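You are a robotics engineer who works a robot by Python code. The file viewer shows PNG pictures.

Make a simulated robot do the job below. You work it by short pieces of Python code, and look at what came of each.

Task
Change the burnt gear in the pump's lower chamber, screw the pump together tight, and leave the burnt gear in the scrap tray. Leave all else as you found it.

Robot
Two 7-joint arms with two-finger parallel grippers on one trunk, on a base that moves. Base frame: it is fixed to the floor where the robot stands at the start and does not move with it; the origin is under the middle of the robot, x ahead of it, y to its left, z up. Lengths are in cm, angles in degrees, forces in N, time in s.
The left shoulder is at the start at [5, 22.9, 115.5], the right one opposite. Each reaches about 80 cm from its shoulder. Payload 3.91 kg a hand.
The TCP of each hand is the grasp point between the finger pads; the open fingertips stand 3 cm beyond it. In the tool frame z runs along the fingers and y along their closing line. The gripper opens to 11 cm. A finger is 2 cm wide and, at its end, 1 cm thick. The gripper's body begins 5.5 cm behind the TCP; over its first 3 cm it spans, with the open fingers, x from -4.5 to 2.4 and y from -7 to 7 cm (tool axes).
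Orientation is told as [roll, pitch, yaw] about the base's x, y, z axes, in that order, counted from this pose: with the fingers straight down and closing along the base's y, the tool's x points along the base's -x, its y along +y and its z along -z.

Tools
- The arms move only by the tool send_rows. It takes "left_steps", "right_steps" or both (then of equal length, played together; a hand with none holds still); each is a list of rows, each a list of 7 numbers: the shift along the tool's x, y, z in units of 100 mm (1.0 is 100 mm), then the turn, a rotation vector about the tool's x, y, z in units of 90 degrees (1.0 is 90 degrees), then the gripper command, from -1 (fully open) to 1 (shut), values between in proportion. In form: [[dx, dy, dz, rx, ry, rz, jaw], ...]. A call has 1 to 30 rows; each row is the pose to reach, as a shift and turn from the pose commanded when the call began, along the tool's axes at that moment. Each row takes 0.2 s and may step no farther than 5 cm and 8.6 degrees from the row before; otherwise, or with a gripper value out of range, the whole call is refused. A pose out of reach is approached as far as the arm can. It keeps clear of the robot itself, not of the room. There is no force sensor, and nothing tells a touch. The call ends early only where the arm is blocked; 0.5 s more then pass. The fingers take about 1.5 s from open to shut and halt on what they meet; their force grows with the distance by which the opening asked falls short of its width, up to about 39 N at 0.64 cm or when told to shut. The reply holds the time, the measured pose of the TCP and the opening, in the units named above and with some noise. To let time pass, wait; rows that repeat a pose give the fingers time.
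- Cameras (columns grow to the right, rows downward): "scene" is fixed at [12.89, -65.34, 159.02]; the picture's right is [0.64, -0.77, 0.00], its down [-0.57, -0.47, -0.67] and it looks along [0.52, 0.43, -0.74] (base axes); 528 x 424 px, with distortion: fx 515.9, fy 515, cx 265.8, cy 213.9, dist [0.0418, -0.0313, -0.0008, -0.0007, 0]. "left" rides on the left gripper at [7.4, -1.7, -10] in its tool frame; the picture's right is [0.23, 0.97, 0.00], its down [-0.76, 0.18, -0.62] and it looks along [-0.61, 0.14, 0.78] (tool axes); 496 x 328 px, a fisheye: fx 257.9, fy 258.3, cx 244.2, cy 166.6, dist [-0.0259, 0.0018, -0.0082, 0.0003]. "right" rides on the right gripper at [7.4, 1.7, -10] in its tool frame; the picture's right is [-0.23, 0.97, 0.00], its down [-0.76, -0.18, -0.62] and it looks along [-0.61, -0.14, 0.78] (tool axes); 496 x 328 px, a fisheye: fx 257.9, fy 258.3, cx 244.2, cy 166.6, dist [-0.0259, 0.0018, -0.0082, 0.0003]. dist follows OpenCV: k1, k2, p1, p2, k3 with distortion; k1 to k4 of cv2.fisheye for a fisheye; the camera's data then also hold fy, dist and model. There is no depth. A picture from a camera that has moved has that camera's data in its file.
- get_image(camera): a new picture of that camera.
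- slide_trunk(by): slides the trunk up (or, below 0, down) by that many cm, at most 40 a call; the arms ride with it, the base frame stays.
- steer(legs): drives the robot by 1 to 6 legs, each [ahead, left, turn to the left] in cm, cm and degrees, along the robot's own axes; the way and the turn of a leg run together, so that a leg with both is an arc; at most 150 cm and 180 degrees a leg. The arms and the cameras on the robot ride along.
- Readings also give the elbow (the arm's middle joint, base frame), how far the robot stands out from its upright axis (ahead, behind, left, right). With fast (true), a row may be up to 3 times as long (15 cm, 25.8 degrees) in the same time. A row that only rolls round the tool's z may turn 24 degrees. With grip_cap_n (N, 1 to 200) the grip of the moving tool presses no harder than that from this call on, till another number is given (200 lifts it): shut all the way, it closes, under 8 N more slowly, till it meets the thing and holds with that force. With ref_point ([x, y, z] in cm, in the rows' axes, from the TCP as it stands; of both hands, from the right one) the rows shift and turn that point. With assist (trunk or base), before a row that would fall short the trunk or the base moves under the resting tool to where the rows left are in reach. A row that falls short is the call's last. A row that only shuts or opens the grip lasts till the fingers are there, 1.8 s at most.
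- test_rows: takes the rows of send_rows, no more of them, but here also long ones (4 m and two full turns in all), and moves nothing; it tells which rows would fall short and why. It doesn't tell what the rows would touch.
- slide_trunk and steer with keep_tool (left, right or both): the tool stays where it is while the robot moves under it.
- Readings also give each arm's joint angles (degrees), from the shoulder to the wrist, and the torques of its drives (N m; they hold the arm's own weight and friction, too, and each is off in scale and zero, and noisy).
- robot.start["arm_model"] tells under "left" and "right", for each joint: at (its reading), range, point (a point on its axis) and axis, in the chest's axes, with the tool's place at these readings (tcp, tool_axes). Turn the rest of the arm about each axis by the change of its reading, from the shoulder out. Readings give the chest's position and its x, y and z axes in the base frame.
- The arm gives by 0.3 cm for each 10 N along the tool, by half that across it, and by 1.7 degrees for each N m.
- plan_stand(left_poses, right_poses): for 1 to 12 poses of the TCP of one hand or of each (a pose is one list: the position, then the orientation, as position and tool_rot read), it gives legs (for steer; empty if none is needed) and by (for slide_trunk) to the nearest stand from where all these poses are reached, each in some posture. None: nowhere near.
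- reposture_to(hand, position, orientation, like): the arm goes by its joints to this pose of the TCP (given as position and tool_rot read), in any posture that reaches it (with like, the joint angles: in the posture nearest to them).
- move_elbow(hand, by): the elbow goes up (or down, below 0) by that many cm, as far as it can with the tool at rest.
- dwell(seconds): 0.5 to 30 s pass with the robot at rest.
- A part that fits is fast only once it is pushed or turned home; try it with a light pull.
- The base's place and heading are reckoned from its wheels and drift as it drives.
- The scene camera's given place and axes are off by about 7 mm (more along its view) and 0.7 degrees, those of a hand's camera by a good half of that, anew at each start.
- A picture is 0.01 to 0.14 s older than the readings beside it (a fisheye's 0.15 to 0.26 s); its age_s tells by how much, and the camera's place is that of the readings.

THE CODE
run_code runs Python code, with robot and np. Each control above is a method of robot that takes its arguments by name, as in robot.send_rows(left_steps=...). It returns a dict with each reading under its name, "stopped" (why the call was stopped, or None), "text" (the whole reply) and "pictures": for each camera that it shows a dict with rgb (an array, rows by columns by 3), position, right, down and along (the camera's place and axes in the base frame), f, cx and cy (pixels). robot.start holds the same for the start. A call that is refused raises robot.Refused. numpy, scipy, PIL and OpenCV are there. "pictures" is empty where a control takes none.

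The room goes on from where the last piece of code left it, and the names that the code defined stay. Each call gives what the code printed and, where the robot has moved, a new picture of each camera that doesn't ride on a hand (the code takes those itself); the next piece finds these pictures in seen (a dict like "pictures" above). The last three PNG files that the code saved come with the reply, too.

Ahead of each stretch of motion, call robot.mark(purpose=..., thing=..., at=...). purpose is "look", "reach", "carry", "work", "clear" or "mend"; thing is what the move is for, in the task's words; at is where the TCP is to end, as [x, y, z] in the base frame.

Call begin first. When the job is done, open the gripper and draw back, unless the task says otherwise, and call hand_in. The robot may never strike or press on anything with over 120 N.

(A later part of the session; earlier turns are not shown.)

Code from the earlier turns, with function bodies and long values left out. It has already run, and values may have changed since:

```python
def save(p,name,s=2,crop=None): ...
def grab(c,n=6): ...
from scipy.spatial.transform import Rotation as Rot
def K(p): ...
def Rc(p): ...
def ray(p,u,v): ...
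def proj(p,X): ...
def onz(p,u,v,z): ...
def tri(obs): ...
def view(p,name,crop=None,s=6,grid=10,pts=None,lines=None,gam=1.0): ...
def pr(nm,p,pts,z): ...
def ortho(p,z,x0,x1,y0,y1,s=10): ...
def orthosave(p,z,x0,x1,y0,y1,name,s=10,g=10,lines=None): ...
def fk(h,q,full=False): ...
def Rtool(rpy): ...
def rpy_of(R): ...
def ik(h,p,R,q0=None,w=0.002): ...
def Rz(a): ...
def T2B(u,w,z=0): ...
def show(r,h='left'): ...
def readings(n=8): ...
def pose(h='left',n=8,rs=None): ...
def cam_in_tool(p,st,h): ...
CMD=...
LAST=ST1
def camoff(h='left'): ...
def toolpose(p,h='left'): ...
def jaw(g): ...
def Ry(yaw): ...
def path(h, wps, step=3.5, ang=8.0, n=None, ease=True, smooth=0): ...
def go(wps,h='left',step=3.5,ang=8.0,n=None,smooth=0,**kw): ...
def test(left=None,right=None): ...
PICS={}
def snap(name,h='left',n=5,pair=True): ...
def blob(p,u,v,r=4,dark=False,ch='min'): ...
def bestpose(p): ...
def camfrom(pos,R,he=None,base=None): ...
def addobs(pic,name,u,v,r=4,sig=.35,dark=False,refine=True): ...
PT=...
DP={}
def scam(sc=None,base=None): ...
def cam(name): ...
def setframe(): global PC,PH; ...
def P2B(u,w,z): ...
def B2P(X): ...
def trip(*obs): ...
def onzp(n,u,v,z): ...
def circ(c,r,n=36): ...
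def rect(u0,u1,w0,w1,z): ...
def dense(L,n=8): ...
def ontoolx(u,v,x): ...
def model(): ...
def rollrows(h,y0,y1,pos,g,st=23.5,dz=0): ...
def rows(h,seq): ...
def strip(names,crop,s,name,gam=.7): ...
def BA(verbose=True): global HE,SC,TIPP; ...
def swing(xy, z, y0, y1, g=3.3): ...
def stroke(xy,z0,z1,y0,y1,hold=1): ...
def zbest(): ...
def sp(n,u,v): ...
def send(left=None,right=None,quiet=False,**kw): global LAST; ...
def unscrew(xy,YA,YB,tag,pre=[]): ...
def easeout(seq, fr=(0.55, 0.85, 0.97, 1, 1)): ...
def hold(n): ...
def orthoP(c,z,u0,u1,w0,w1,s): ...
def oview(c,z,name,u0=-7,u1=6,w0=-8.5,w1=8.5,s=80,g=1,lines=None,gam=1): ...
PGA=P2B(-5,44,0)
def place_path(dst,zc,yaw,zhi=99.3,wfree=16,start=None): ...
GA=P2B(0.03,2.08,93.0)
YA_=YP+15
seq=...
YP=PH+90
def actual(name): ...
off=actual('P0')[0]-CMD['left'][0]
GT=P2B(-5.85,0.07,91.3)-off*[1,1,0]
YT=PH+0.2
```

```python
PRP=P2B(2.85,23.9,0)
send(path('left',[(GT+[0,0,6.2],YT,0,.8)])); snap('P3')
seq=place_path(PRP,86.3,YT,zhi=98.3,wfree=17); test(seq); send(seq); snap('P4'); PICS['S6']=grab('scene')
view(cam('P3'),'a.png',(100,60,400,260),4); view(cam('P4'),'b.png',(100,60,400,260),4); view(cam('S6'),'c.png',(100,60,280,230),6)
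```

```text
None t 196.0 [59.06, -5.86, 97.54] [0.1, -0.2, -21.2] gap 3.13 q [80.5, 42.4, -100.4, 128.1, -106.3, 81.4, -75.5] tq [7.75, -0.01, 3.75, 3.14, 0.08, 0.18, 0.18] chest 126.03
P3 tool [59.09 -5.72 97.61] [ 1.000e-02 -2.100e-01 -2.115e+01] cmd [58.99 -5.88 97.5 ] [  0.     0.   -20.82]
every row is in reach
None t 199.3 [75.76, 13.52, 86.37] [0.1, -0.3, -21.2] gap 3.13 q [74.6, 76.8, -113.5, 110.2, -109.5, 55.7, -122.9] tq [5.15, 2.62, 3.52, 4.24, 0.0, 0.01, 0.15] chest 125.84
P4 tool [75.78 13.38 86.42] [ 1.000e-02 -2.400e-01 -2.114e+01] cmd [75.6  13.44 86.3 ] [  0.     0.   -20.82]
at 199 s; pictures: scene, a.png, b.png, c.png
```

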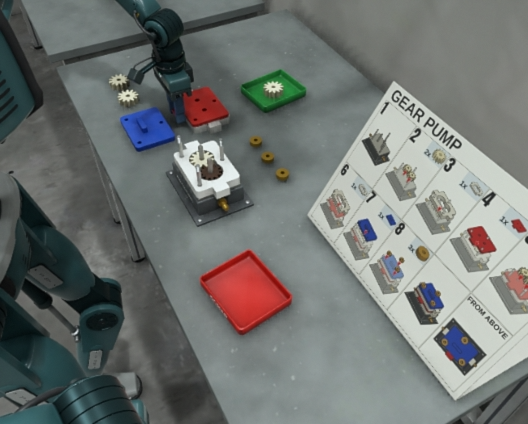

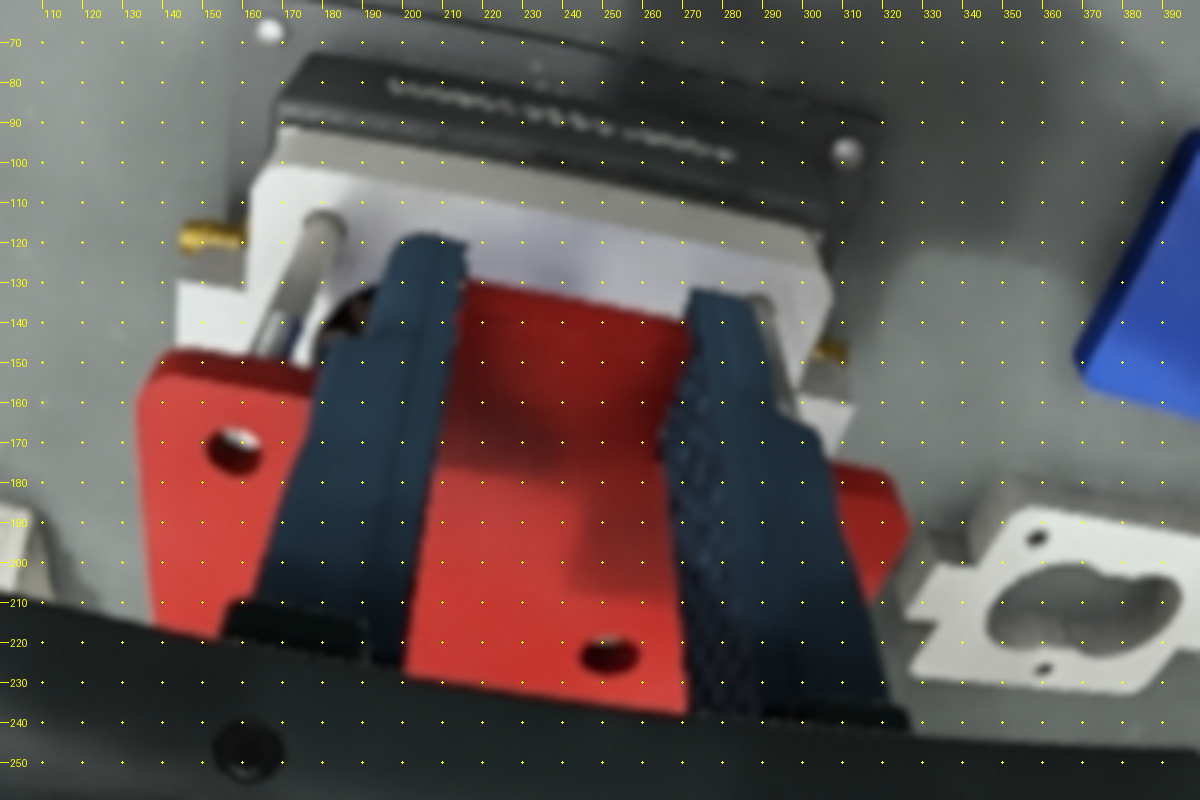

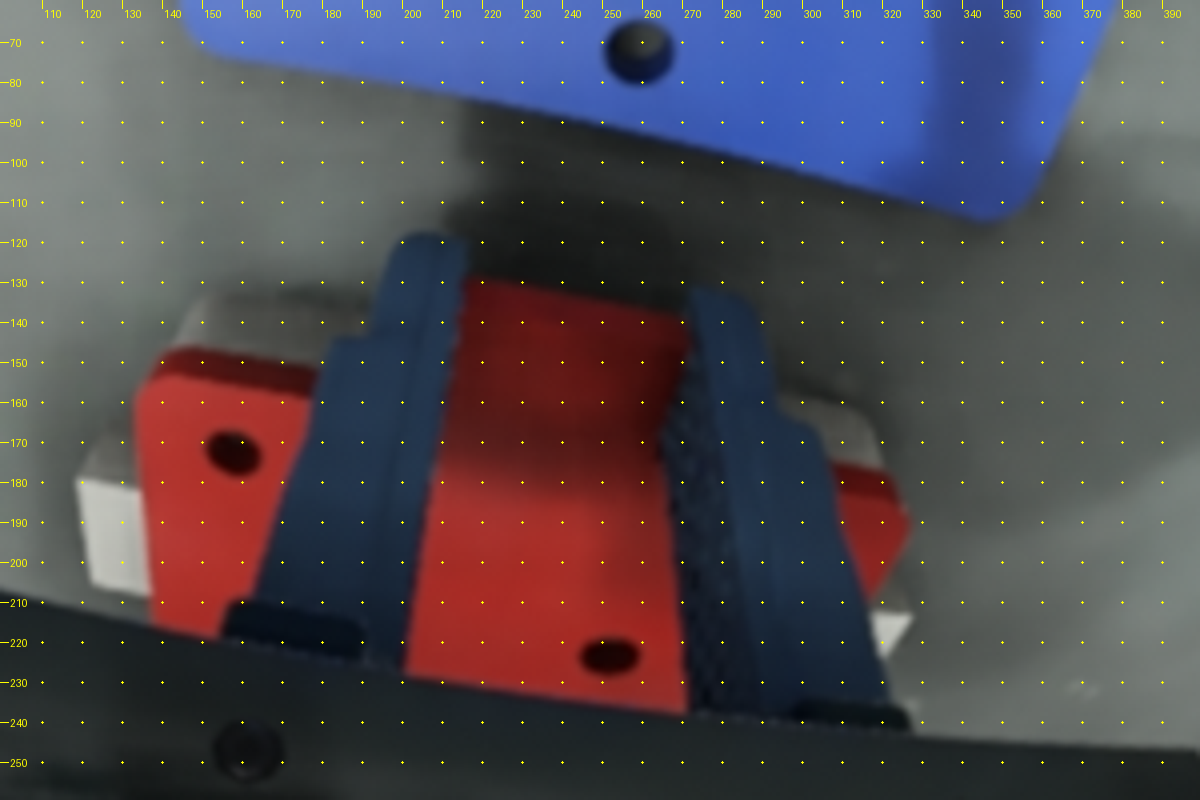

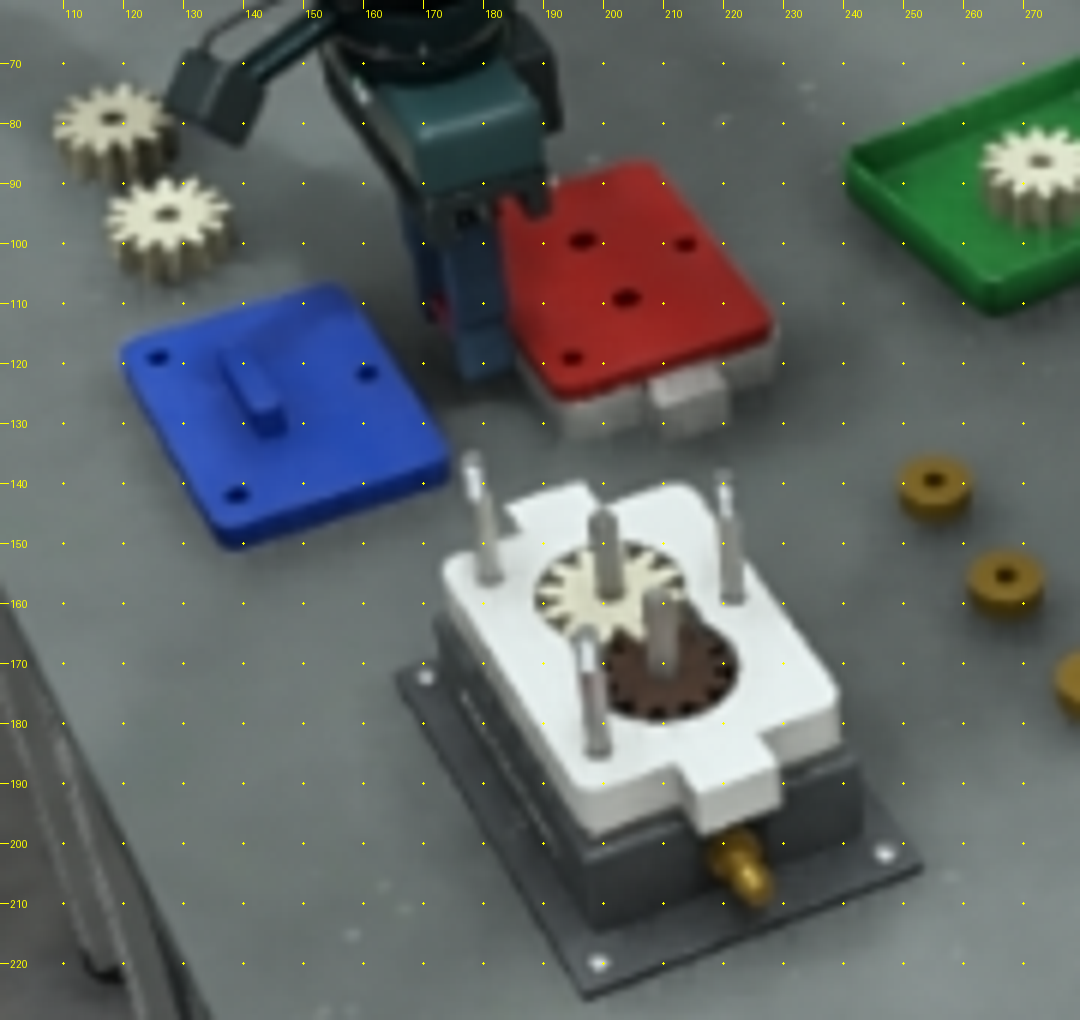

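```python
GL=P2B(0.02,0,90.5)
robot.mark(purpose='reach',thing='lower housing',at=list(GL))
send([[CMD['left'][0],Ry(YT),4.6]]); snap('P5')
seq=path('left',[(PRP+[0,0,89],YT,4.6,2.5),(PRP+[0,0,96],YT+20,6.5),(P2B(1,10,100.2),YP-20,10),(GL+[0,0,9.3],YP,11),(GL+[0,0,7.8],YP,11,1.5)],smooth=2)
send(easeout(seq)); snap('K0')
view(cam('P5'),'a.png',(100,60,400,260),4); view(cam('K0'),'b.png',(120,0,360,220),5,pts=[PT[k] for k in PT]); oview('K0',88.9,'c.png')
```

```text
None t 199.8 [75.76, 13.52, 86.37] [0.0, -0.2, -21.2] gap 4.6 q [74.6, 76.7, -113.4, 110.2, -109.4, 55.7, -122.9] tq [5.45, 2.76, 3.3, 3.62, -0.02, 0.12, 0.25] chest 125.84
P5 tool [75.78 13.38 86.43] [ -0.    -0.24 -21.16] cmd [75.6  13.44 86.3 ] [  0.     0.   -20.82]
None t 203.6 [64.56, -7.72, 98.18] [0.0, -0.3, 68.5] gap 10.99 q [82.5, 43.6, -98.5, 118.4, -101.4, 81.0, 2.6] tq [8.75, -0.39, 4.41, 2.85, 0.15, 0.3, 0.22] chest 125.84
K0 tool [64.48 -7.78 98.24] [-4.000e-02 -2.400e-01  6.844e+01] cmd [64.39 -7.86 98.3 ] [ 0.    0.   68.98]
at 204 s; pictures: scene, a.png, b.png, c.png
```

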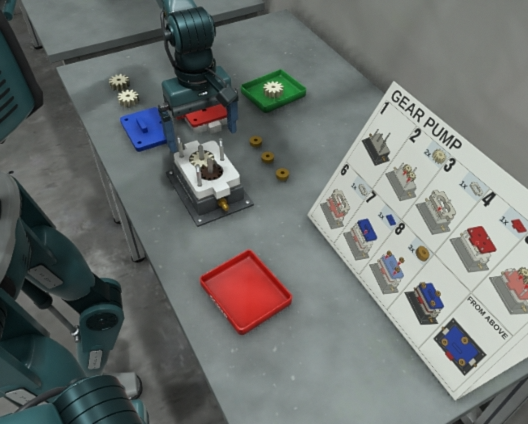

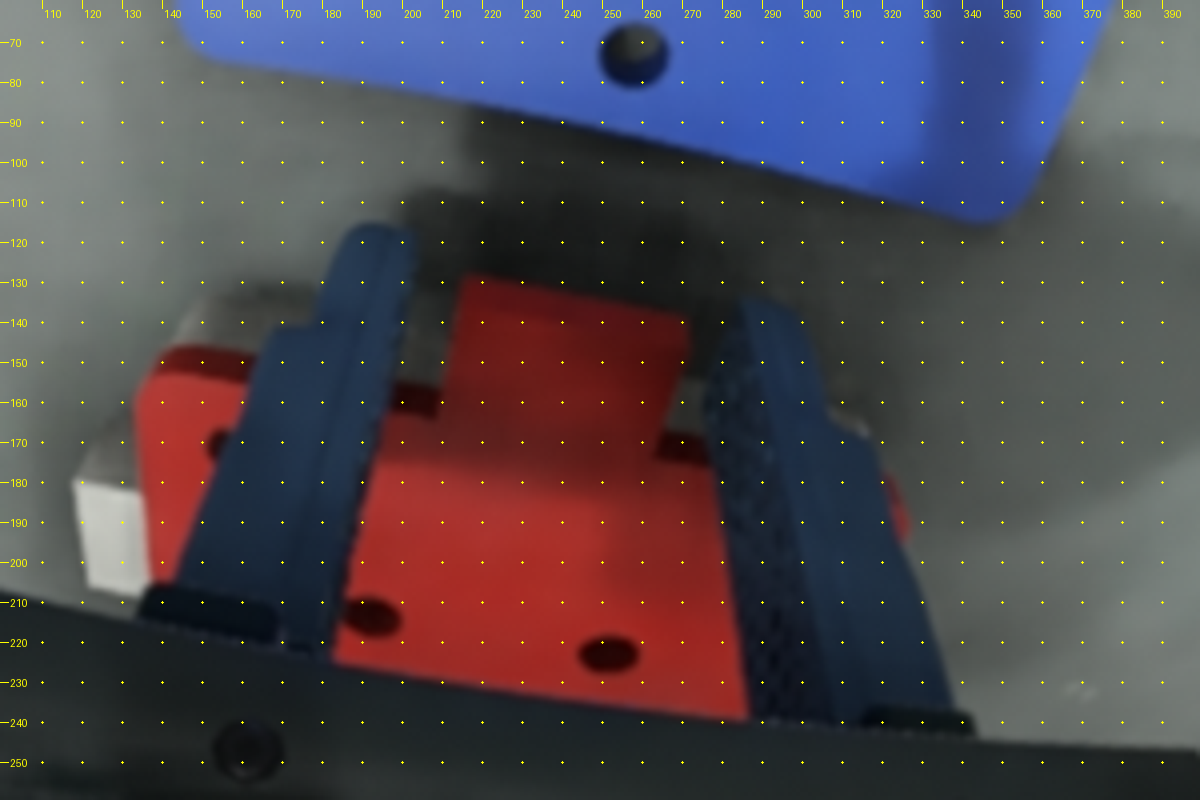

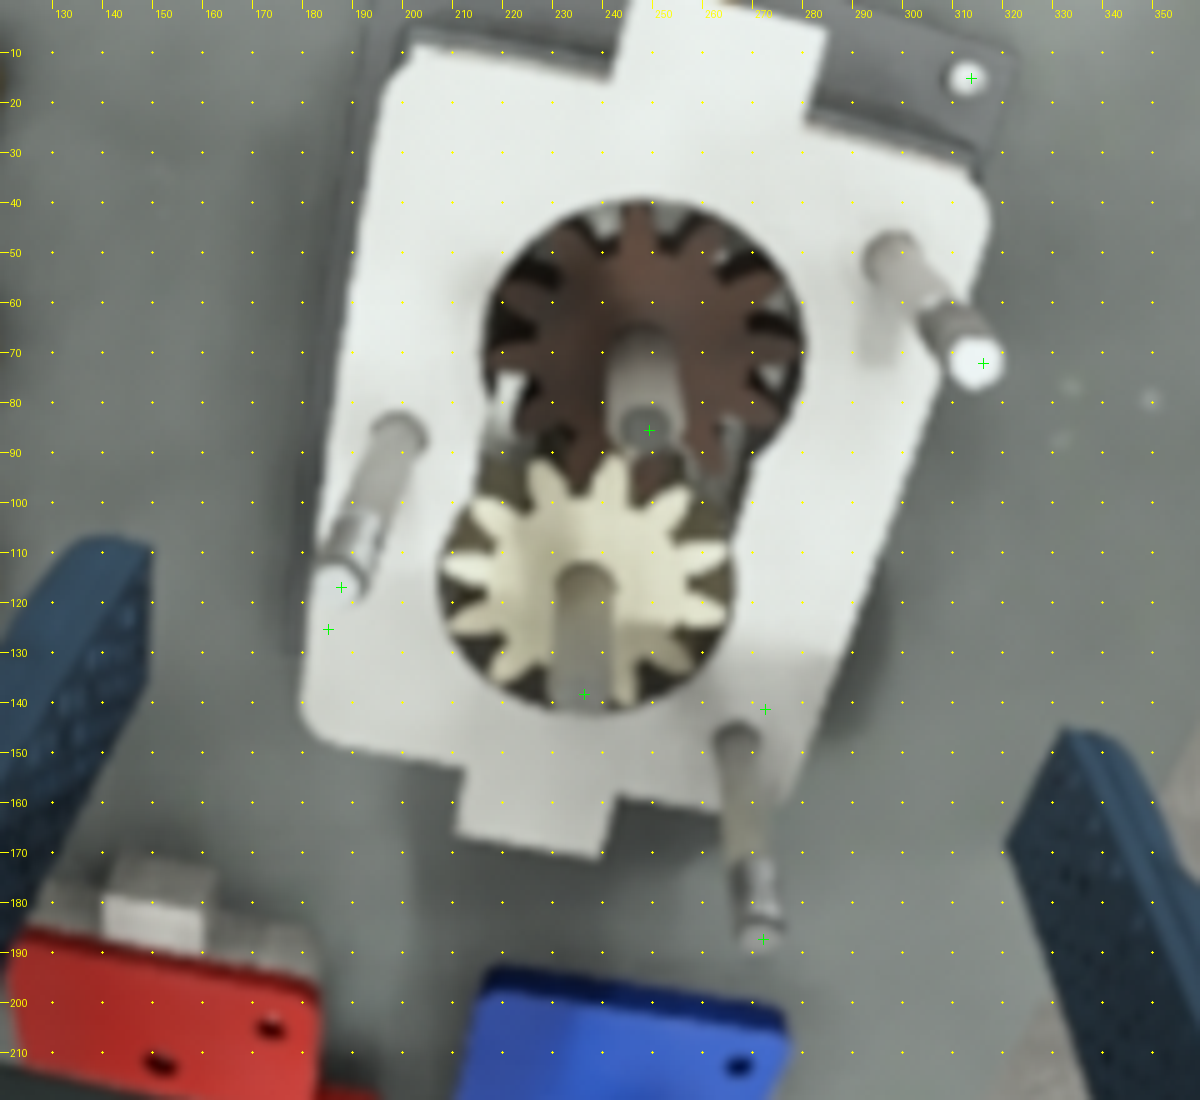

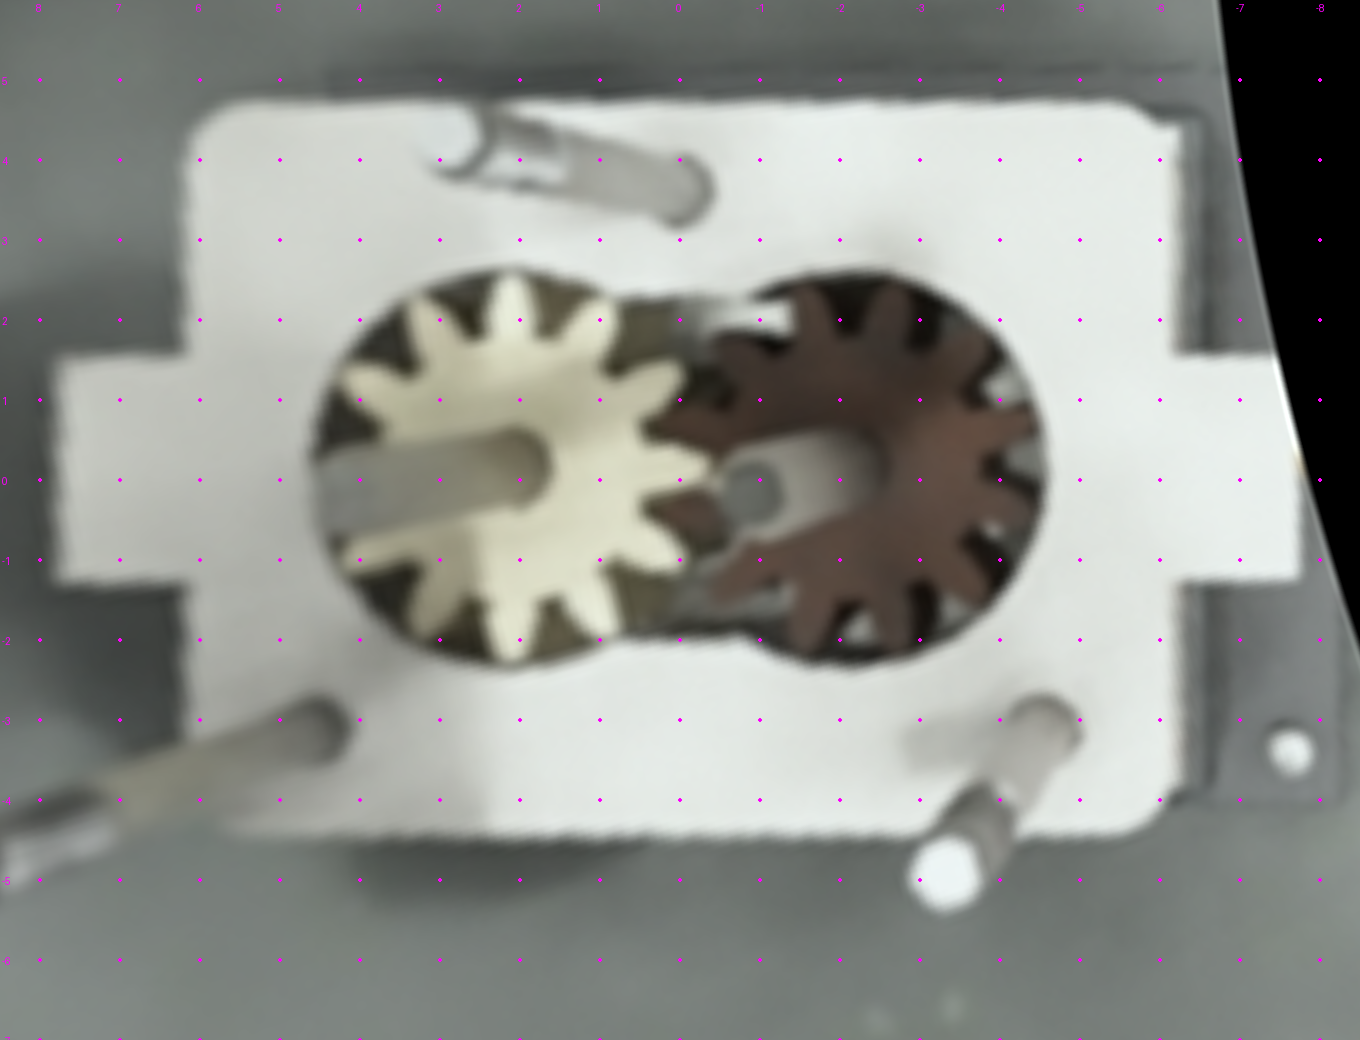

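```python
GL=P2B(0.02,0,90.5)+[-.04,-.03,0]; YL=YP+.25
go([(GL+[0,0,1.5],YL,11,2.2),(GL,YL,10.6,.75)],quiet=True)
send([[GL,Ry(YL),0]]); snap('K1')
PH2=P2B(9.5,42,0)
robot.mark(purpose='carry',thing='lower housing',at=list(PH2+[0,0,85.5]))
send(path('left',[(GL+[0,0,1.2],YL,0,.6),(GL+[0,0,8],YL,0,1)])); snap('K2'); PICS['S7']=grab('scene')
view(cam('K1'),'a.png',(100,0,380,240),4); view(cam('K2'),'b.png',(100,0,380,240),4); view(cam('S7'),'c.png',(155,90,275,230),8)
```

```text
None t 206.1 [64.48, -7.77, 90.61] [0.2, 0.1, 68.9] gap 9.11 q [73.9, 41.3, -102.6, 112.3, -110.6, 73.7, 2.2] tq [8.52, -0.38, 3.79, 3.21, -0.02, 0.34, 0.31] chest 125.84
K1 tool [64.54 -7.76 90.57] [ 0.21  0.08 68.8 ] cmd [64.35 -7.89 90.5 ] [ 0.    0.   69.23]
None t 208.2 [64.26, -7.78, 98.43] [0.2, 0.2, 68.9] gap 9.11 q [81.9, 43.8, -97.9, 118.6, -101.5, 80.9, 3.0] tq [8.14, 0.02, 4.28, 2.63, 0.1, 0.21, 0.17] chest 126.25
K2 tool [64.22 -7.71 98.57] [ 0.14  0.12 68.9 ] cmd [64.35 -7.89 98.5 ] [ 0.    0.   69.23]
at 208 s; pictures: scene, a.png, b.png, c.png
```

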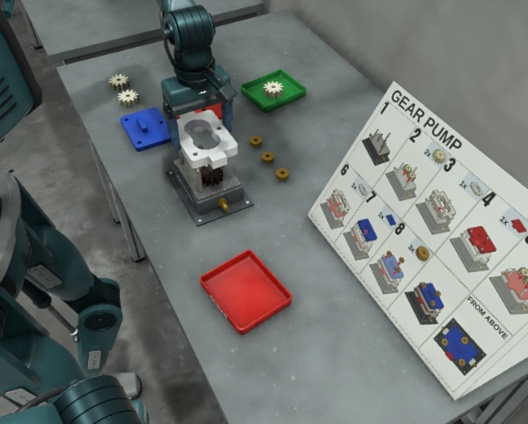

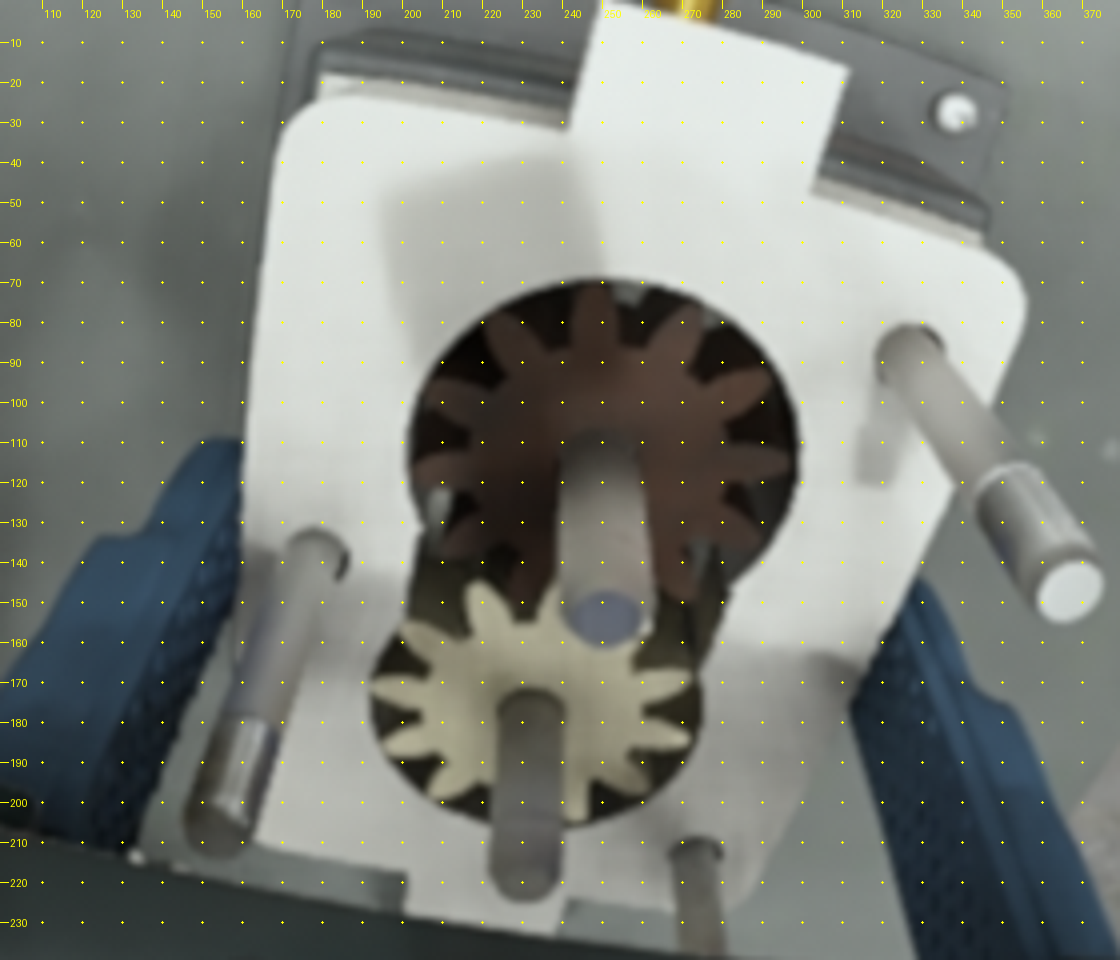

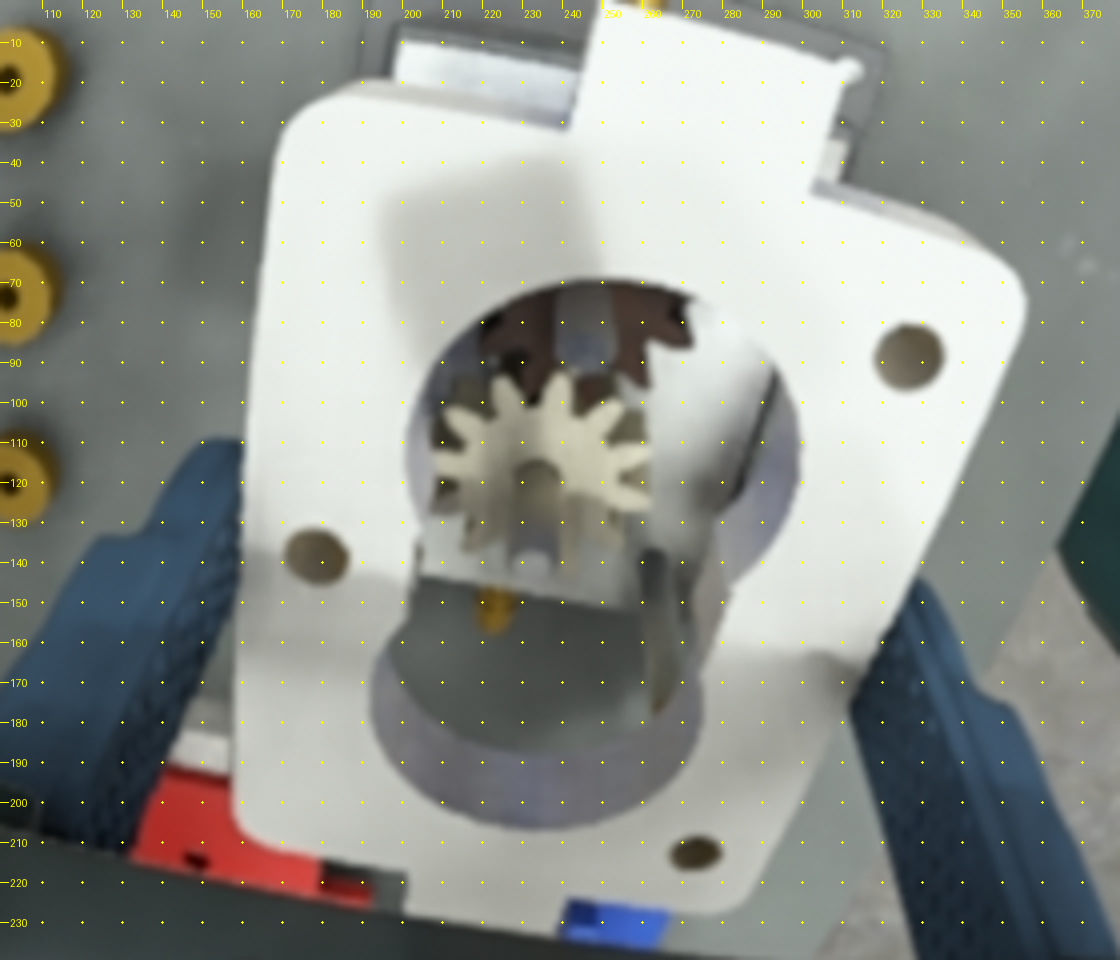

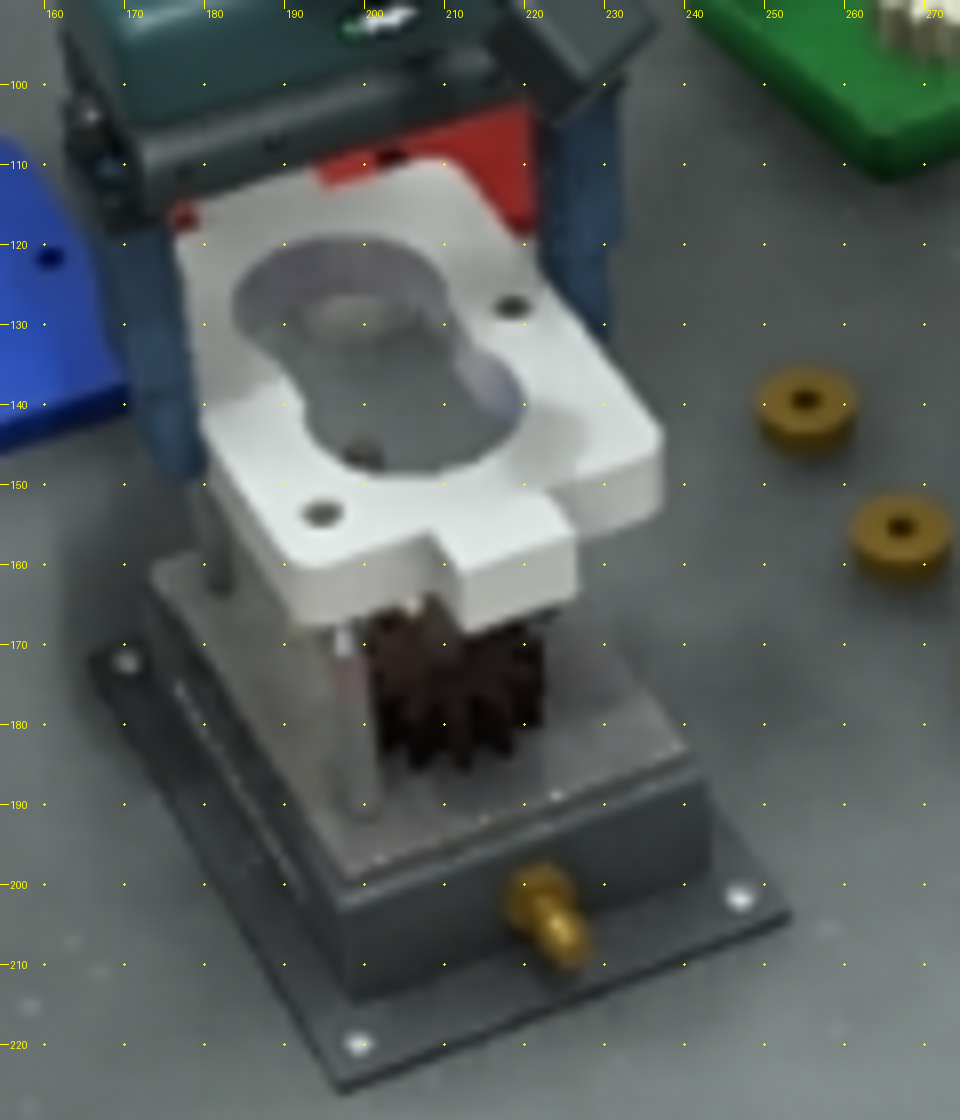

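```python
seq=place_path(PH2,85.52,YL,zhi=99.6,wfree=18); test(seq); send(seq)
GB2=P2B(0.05,-2.1,90.45)+[-.08,-.08,0]
robot.mark(purpose='reach',thing='burnt gear',at=list(GB2))
send([[CMD['left'][0],Ry(YL),10.8]]); snap('K3')
seq=path('left',[(PH2+[0,0,88.5],YL,10.8,2.5),(PH2+[0,0,93],YL,10),(P2B(4,14,100),YL,7.5),(GB2+[0,0,9.3],YL,6.2),(GB2+[0,0,7.6],YL,6.2,1.7)],smooth=2)
send(easeout(seq)); snap('B0')
view(cam('K3'),'a.png',(100,0,380,240),4); view(cam('B0'),'b.png',(120,10,360,220),5,pts=[PT[k] for k in PT]); oview('B0',88.85,'c.png',gam=.7)
```

```text
every row is in reach
None t 212.4 [88.53, 27.97, 85.63] [0.0, -0.1, 68.8] gap 9.11 q [69.7, 80.7, -108.7, 76.6, -83.5, 51.5, -79.0] tq [4.93, 3.76, 3.82, 0.09, 0.06, 0.02, 0.13] chest 126.0
None t 213.2 [88.53, 27.96, 85.62] [0.0, 0.0, 68.8] gap 10.83 q [69.6, 80.7, -108.7, 76.5, -83.3, 51.5, -79.1] tq [5.24, 4.64, 3.24, 0.9, 0.03, 0.12, 0.22] chest 126.0
K3 tool [88.39 27.94 85.63] [3.000e-02 2.000e-02 6.885e+01] cmd [88.31 27.95 85.52] [ 0.    0.   69.23]
None t 217.4 [63.59, -9.72, 98.14] [0.0, 0.0, 69.0] gap 6.2 q [81.0, 39.6, -97.2, 115.9, -101.9, 81.5, 4.7] tq [8.76, 0.05, 4.49, 3.24, 0.04, 0.06, 0.18] chest 126.05
B0 tool [63.74 -9.82 98.1 ] [6.0e-02 1.1e-01 6.9e+01] cmd [63.58 -9.91 98.05] [ 0.    0.   69.23]
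at 217 s; pictures: scene, a.png, b.png, c.png
```

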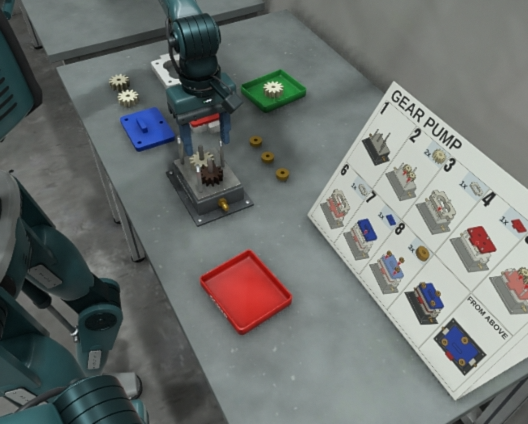

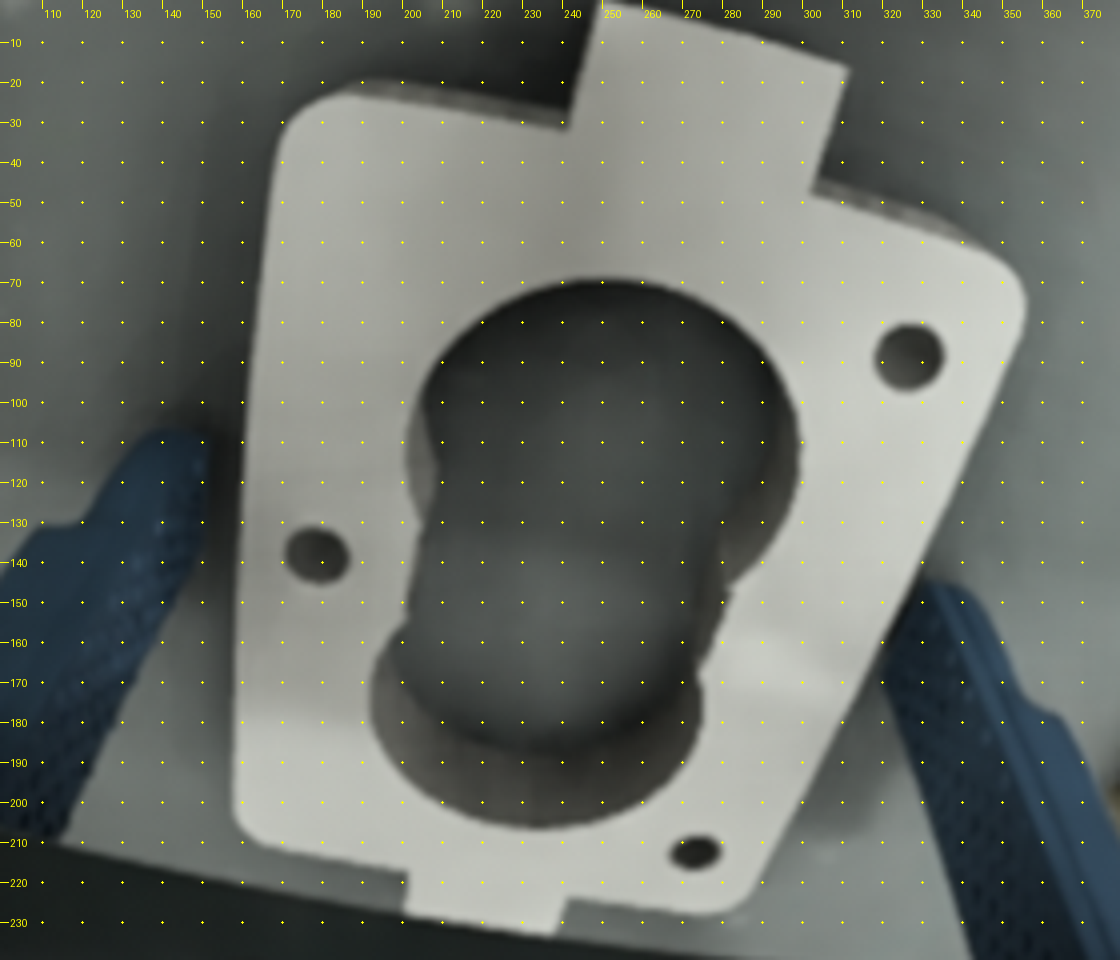

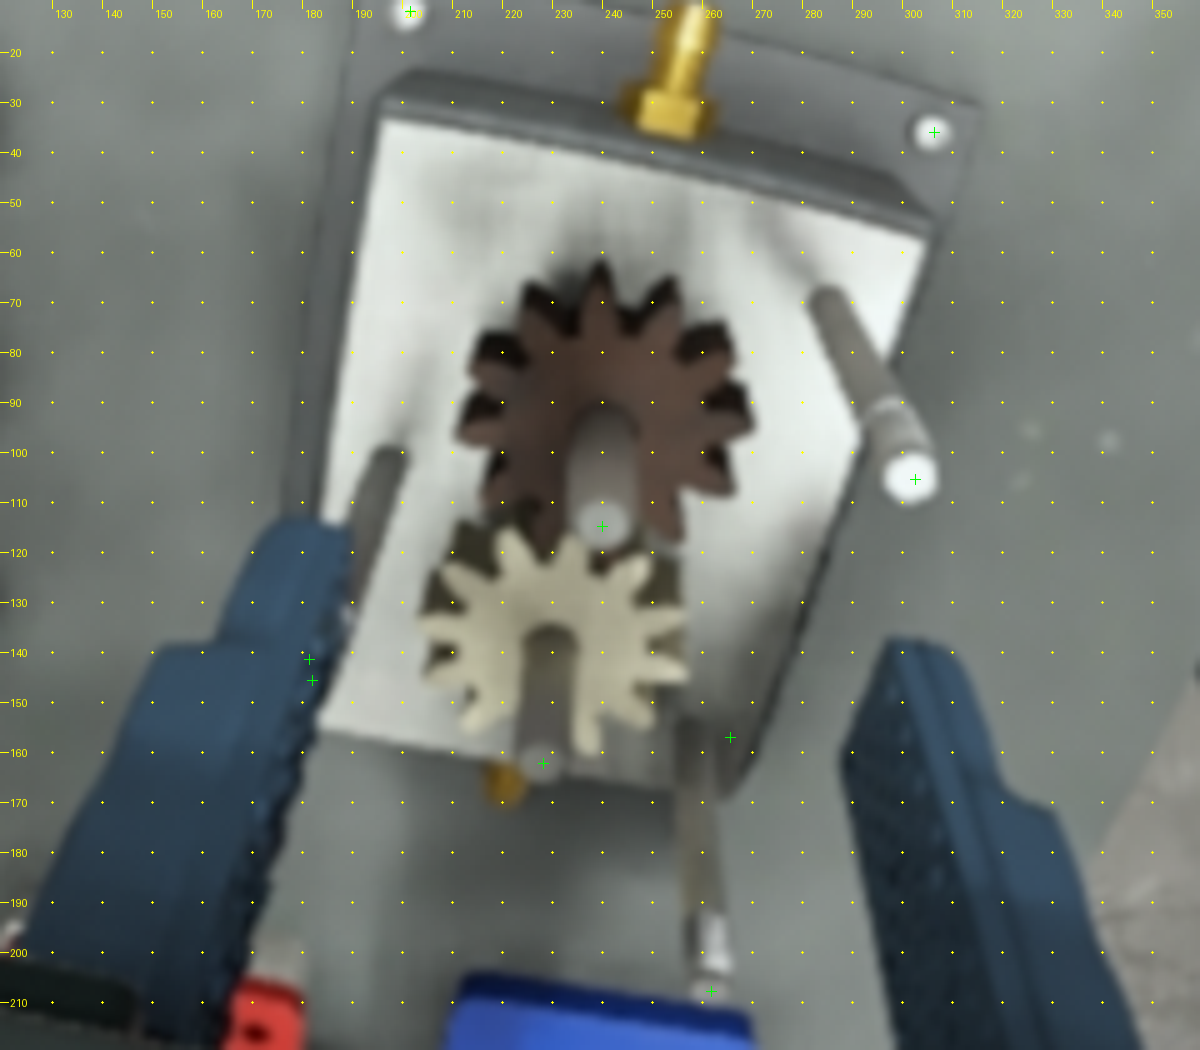

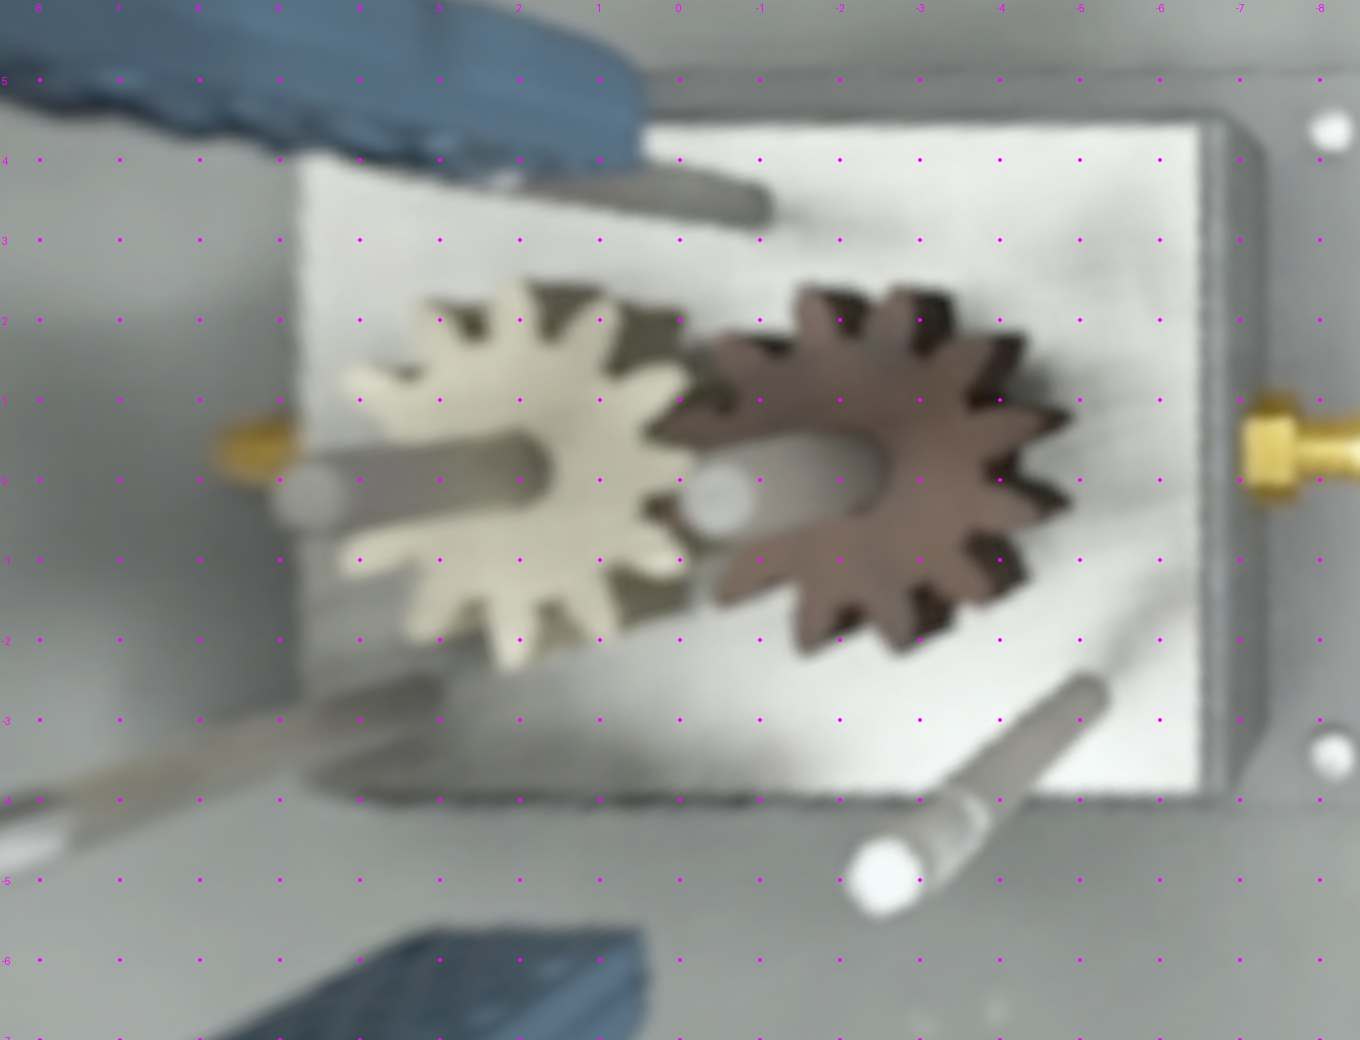

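```python
cs=[onzp('S0',u,v,83.9) for u,v in [(199,277),(248,249),(292,296),(241,330)]]; print(cs); SCR=P2B(*np.mean(cs,0)[:2],0); print(B2P(SCR))
go([(GB2+[0,0,1.5],YL,6.2,2),(GB2,YL,5.8,.75)],quiet=True)
send([[GB2,Ry(YL),0]]); snap('B1')
robot.mark(purpose='carry',thing='burnt gear',at=list(SCR+[0,0,85.8]))
send(path('left',[(GB2+[0,0,1.2],YL,0,.6),(GB2+[0,0,6,],YL,0,1)])); snap('B2')
view(cam('B1'),'a.png',(150,60,340,230),5,gam=.7); view(cam('B2'),'b.png',(150,60,340,230),5,gam=.7)
seq=path('left',[(GB2+[0,0,8.5],YL,0,2),(P2B(-3,-18,98.5),YL+4,0),(SCR+[0,0,93],YL+8,0),(SCR+[0,0,87.5],YL+8,0,2.5),(SCR+[0,0,85.8],YL+8,0,.5)],smooth=2); test(seq)
```

```text
[array([-10.9 , -20.78,  83.9 ]), array([ -0.54, -19.31,  83.9 ]), array([  1.45, -31.82,  83.9 ]), array([ -9.06, -33.48,  83.9 ])]
[ -4.7625 -26.3475   0.    ]
None t 220.2 [63.72, -9.79, 90.43] [-0.1, 0.1, 69.1] gap 4.66 q [74.1, 37.1, -102.8, 109.8, -110.4, 73.7, 4.1] tq [7.66, 0.65, 3.31, 5.37, 0.58, 0.28, 0.23] chest 125.9
B1 tool [63.82 -9.79 90.43] [-1.500e-01  3.000e-02  6.907e+01] cmd [63.58 -9.91 90.45] [ 0.    0.   69.23]
None t 222.0 [63.54, -9.75, 96.54] [0.0, 0.0, 69.0] gap 4.66 q [79.7, 39.0, -98.6, 114.9, -103.7, 79.9, 4.8] tq [8.96, 0.54, 4.3, 3.23, 0.11, 0.25, 0.3] chest 125.89
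B2 tool [63.59 -9.73 96.48] [ 4.000e-02 -1.000e-02  6.912e+01] cmd [63.58 -9.91 96.45] [ 0.    0.   69.23]
every row is in reach
at 222 s; pictures: scene, a.png, b.png
```

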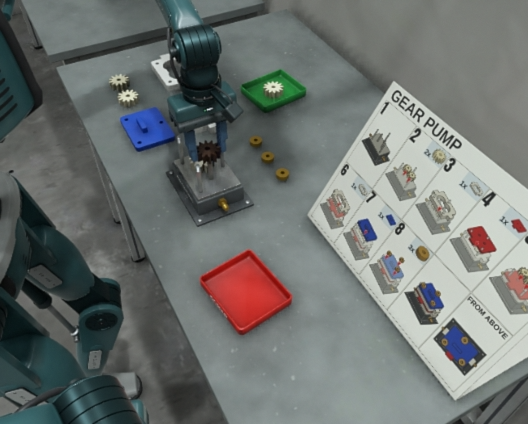

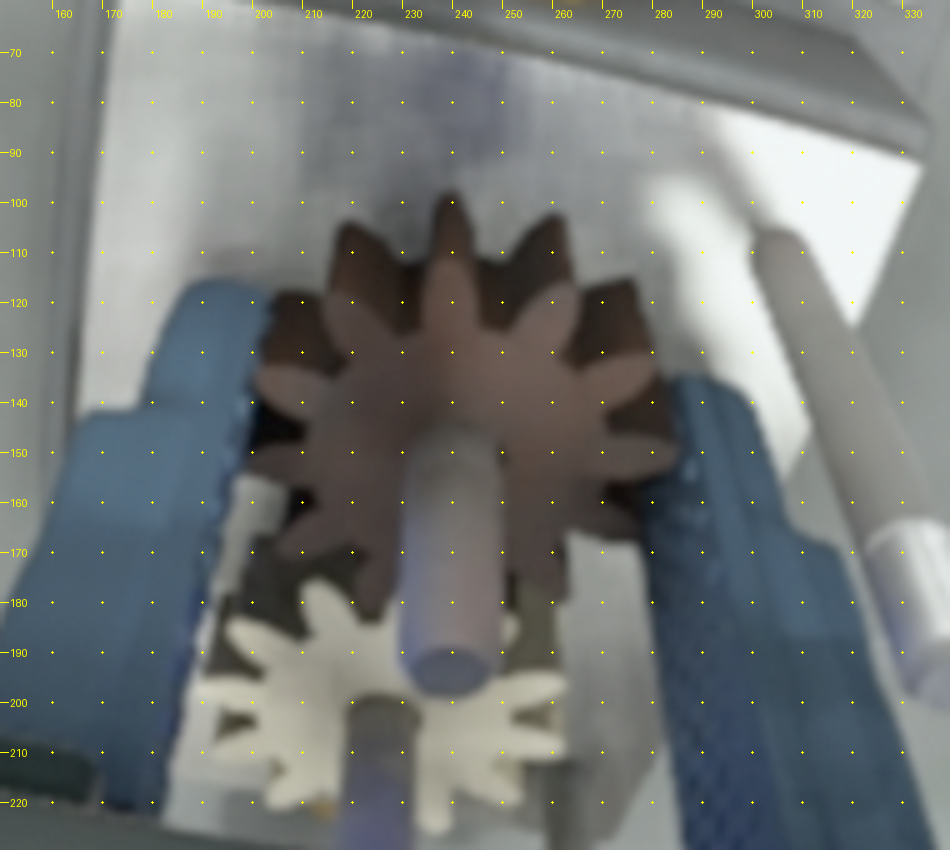

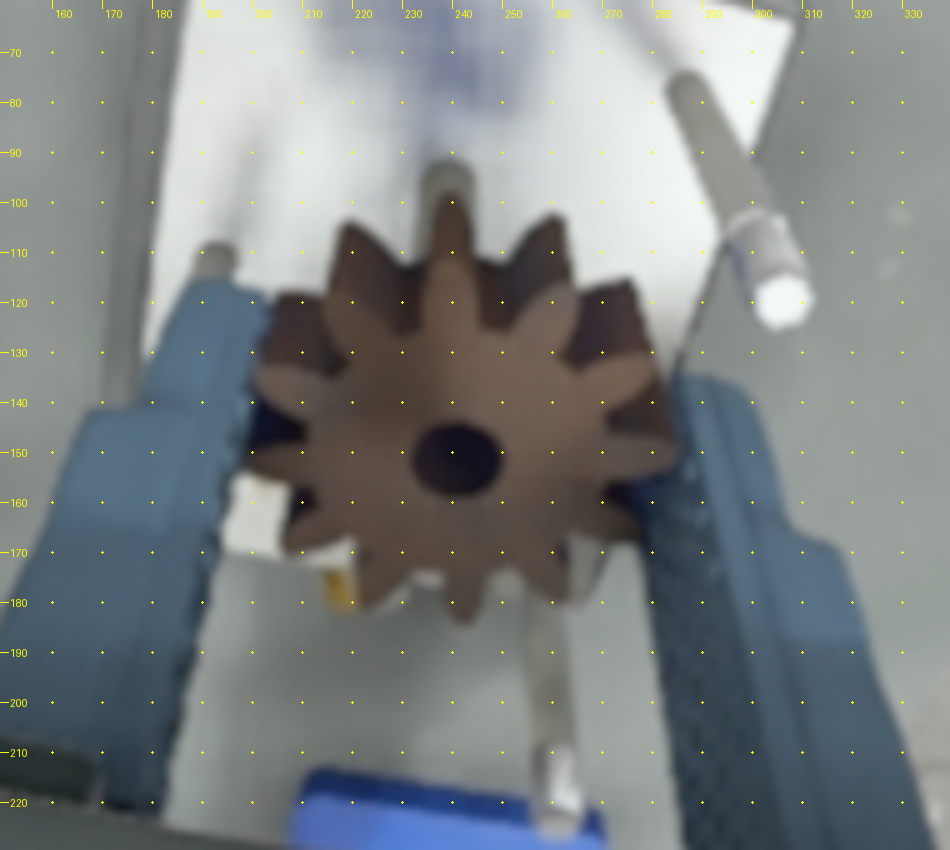

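```python
seq=path('left',[(GB2+[0,0,9],YL,0,1.5),(P2B(-3,-18,99),YL+4,0),(SCR+[0,0,93],YL+8,0),(SCR+[0,0,87.5],YL+8,0,2.5),(SCR+[0,0,85.8],YL+8,0,.5)],smooth=2)
send(seq)
NG=np.r_[PT['G'][:2],0]
robot.mark(purpose='reach',thing='spare gear',at=list(NG+[0,0,85.8]))
send([[CMD['left'][0],Ry(YL+8),6.0]]); snap('B3')
seq=path('left',[(SCR+[0,0,89],YL+8,6,2.5),(P2B(-3,-22,98),YL+6,6),(P2B(6,-8,101),YL+3,6.2,4),(NG+[0,0,100],YL,6.4,4)],smooth=2)
test(seq); send(easeout(seq)); snap('E0'); PICS['S8']=grab('scene')
view(cam('B3'),'a.png',(100,20,400,240),4); view(cam('E0'),'b.png',(160,20,320,160),7,pts=[PT['G']]); oview('E0',84.2,'c.png',u0=21,u1=35,w0=15,w1=31,s=70)
```

```text
None t 225.6 [50.41, -30.48, 85.83] [0.2, 0.1, 76.7] gap 4.66 q [67.7, -10.0, -102.7, 63.3, -106.5, 73.0, 13.1] tq [9.55, -2.78, 3.69, 3.79, 0.0, -0.02, 0.27] chest 125.9
None t 226.2 [50.43, -30.47, 85.83] [0.1, 0.2, 76.9] gap 6.05 q [67.7, -10.0, -102.7, 63.3, -106.5, 72.9, 13.1] tq [9.49, -3.23, 3.39, 3.25, 0.03, 0.08, 0.22] chest 125.9
B3 tool [ 50.29 -30.63  85.79] [7.000e-02 1.400e-01 7.689e+01] cmd [ 50.47 -30.73  85.8 ] [ 0.    0.   77.23]
every row is in reach
None t 230.8 [98.88, 3.6, 100.11] [0.0, 0.0, 68.9] gap 6.28 q [82.9, 45.6, -90.8, 47.4, -89.7, 82.3, -71.3] tq [10.71, 0.76, 2.68, 1.4, 0.04, 0.04, 0.18] chest 125.85
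E0 tool [ 98.89   3.47 100.16] [-0.1   0.17 68.82] cmd [ 98.81   3.59 100.  ] [ 0.    0.   69.23]
at 231 s; pictures: scene, a.png, b.png, c.png
```

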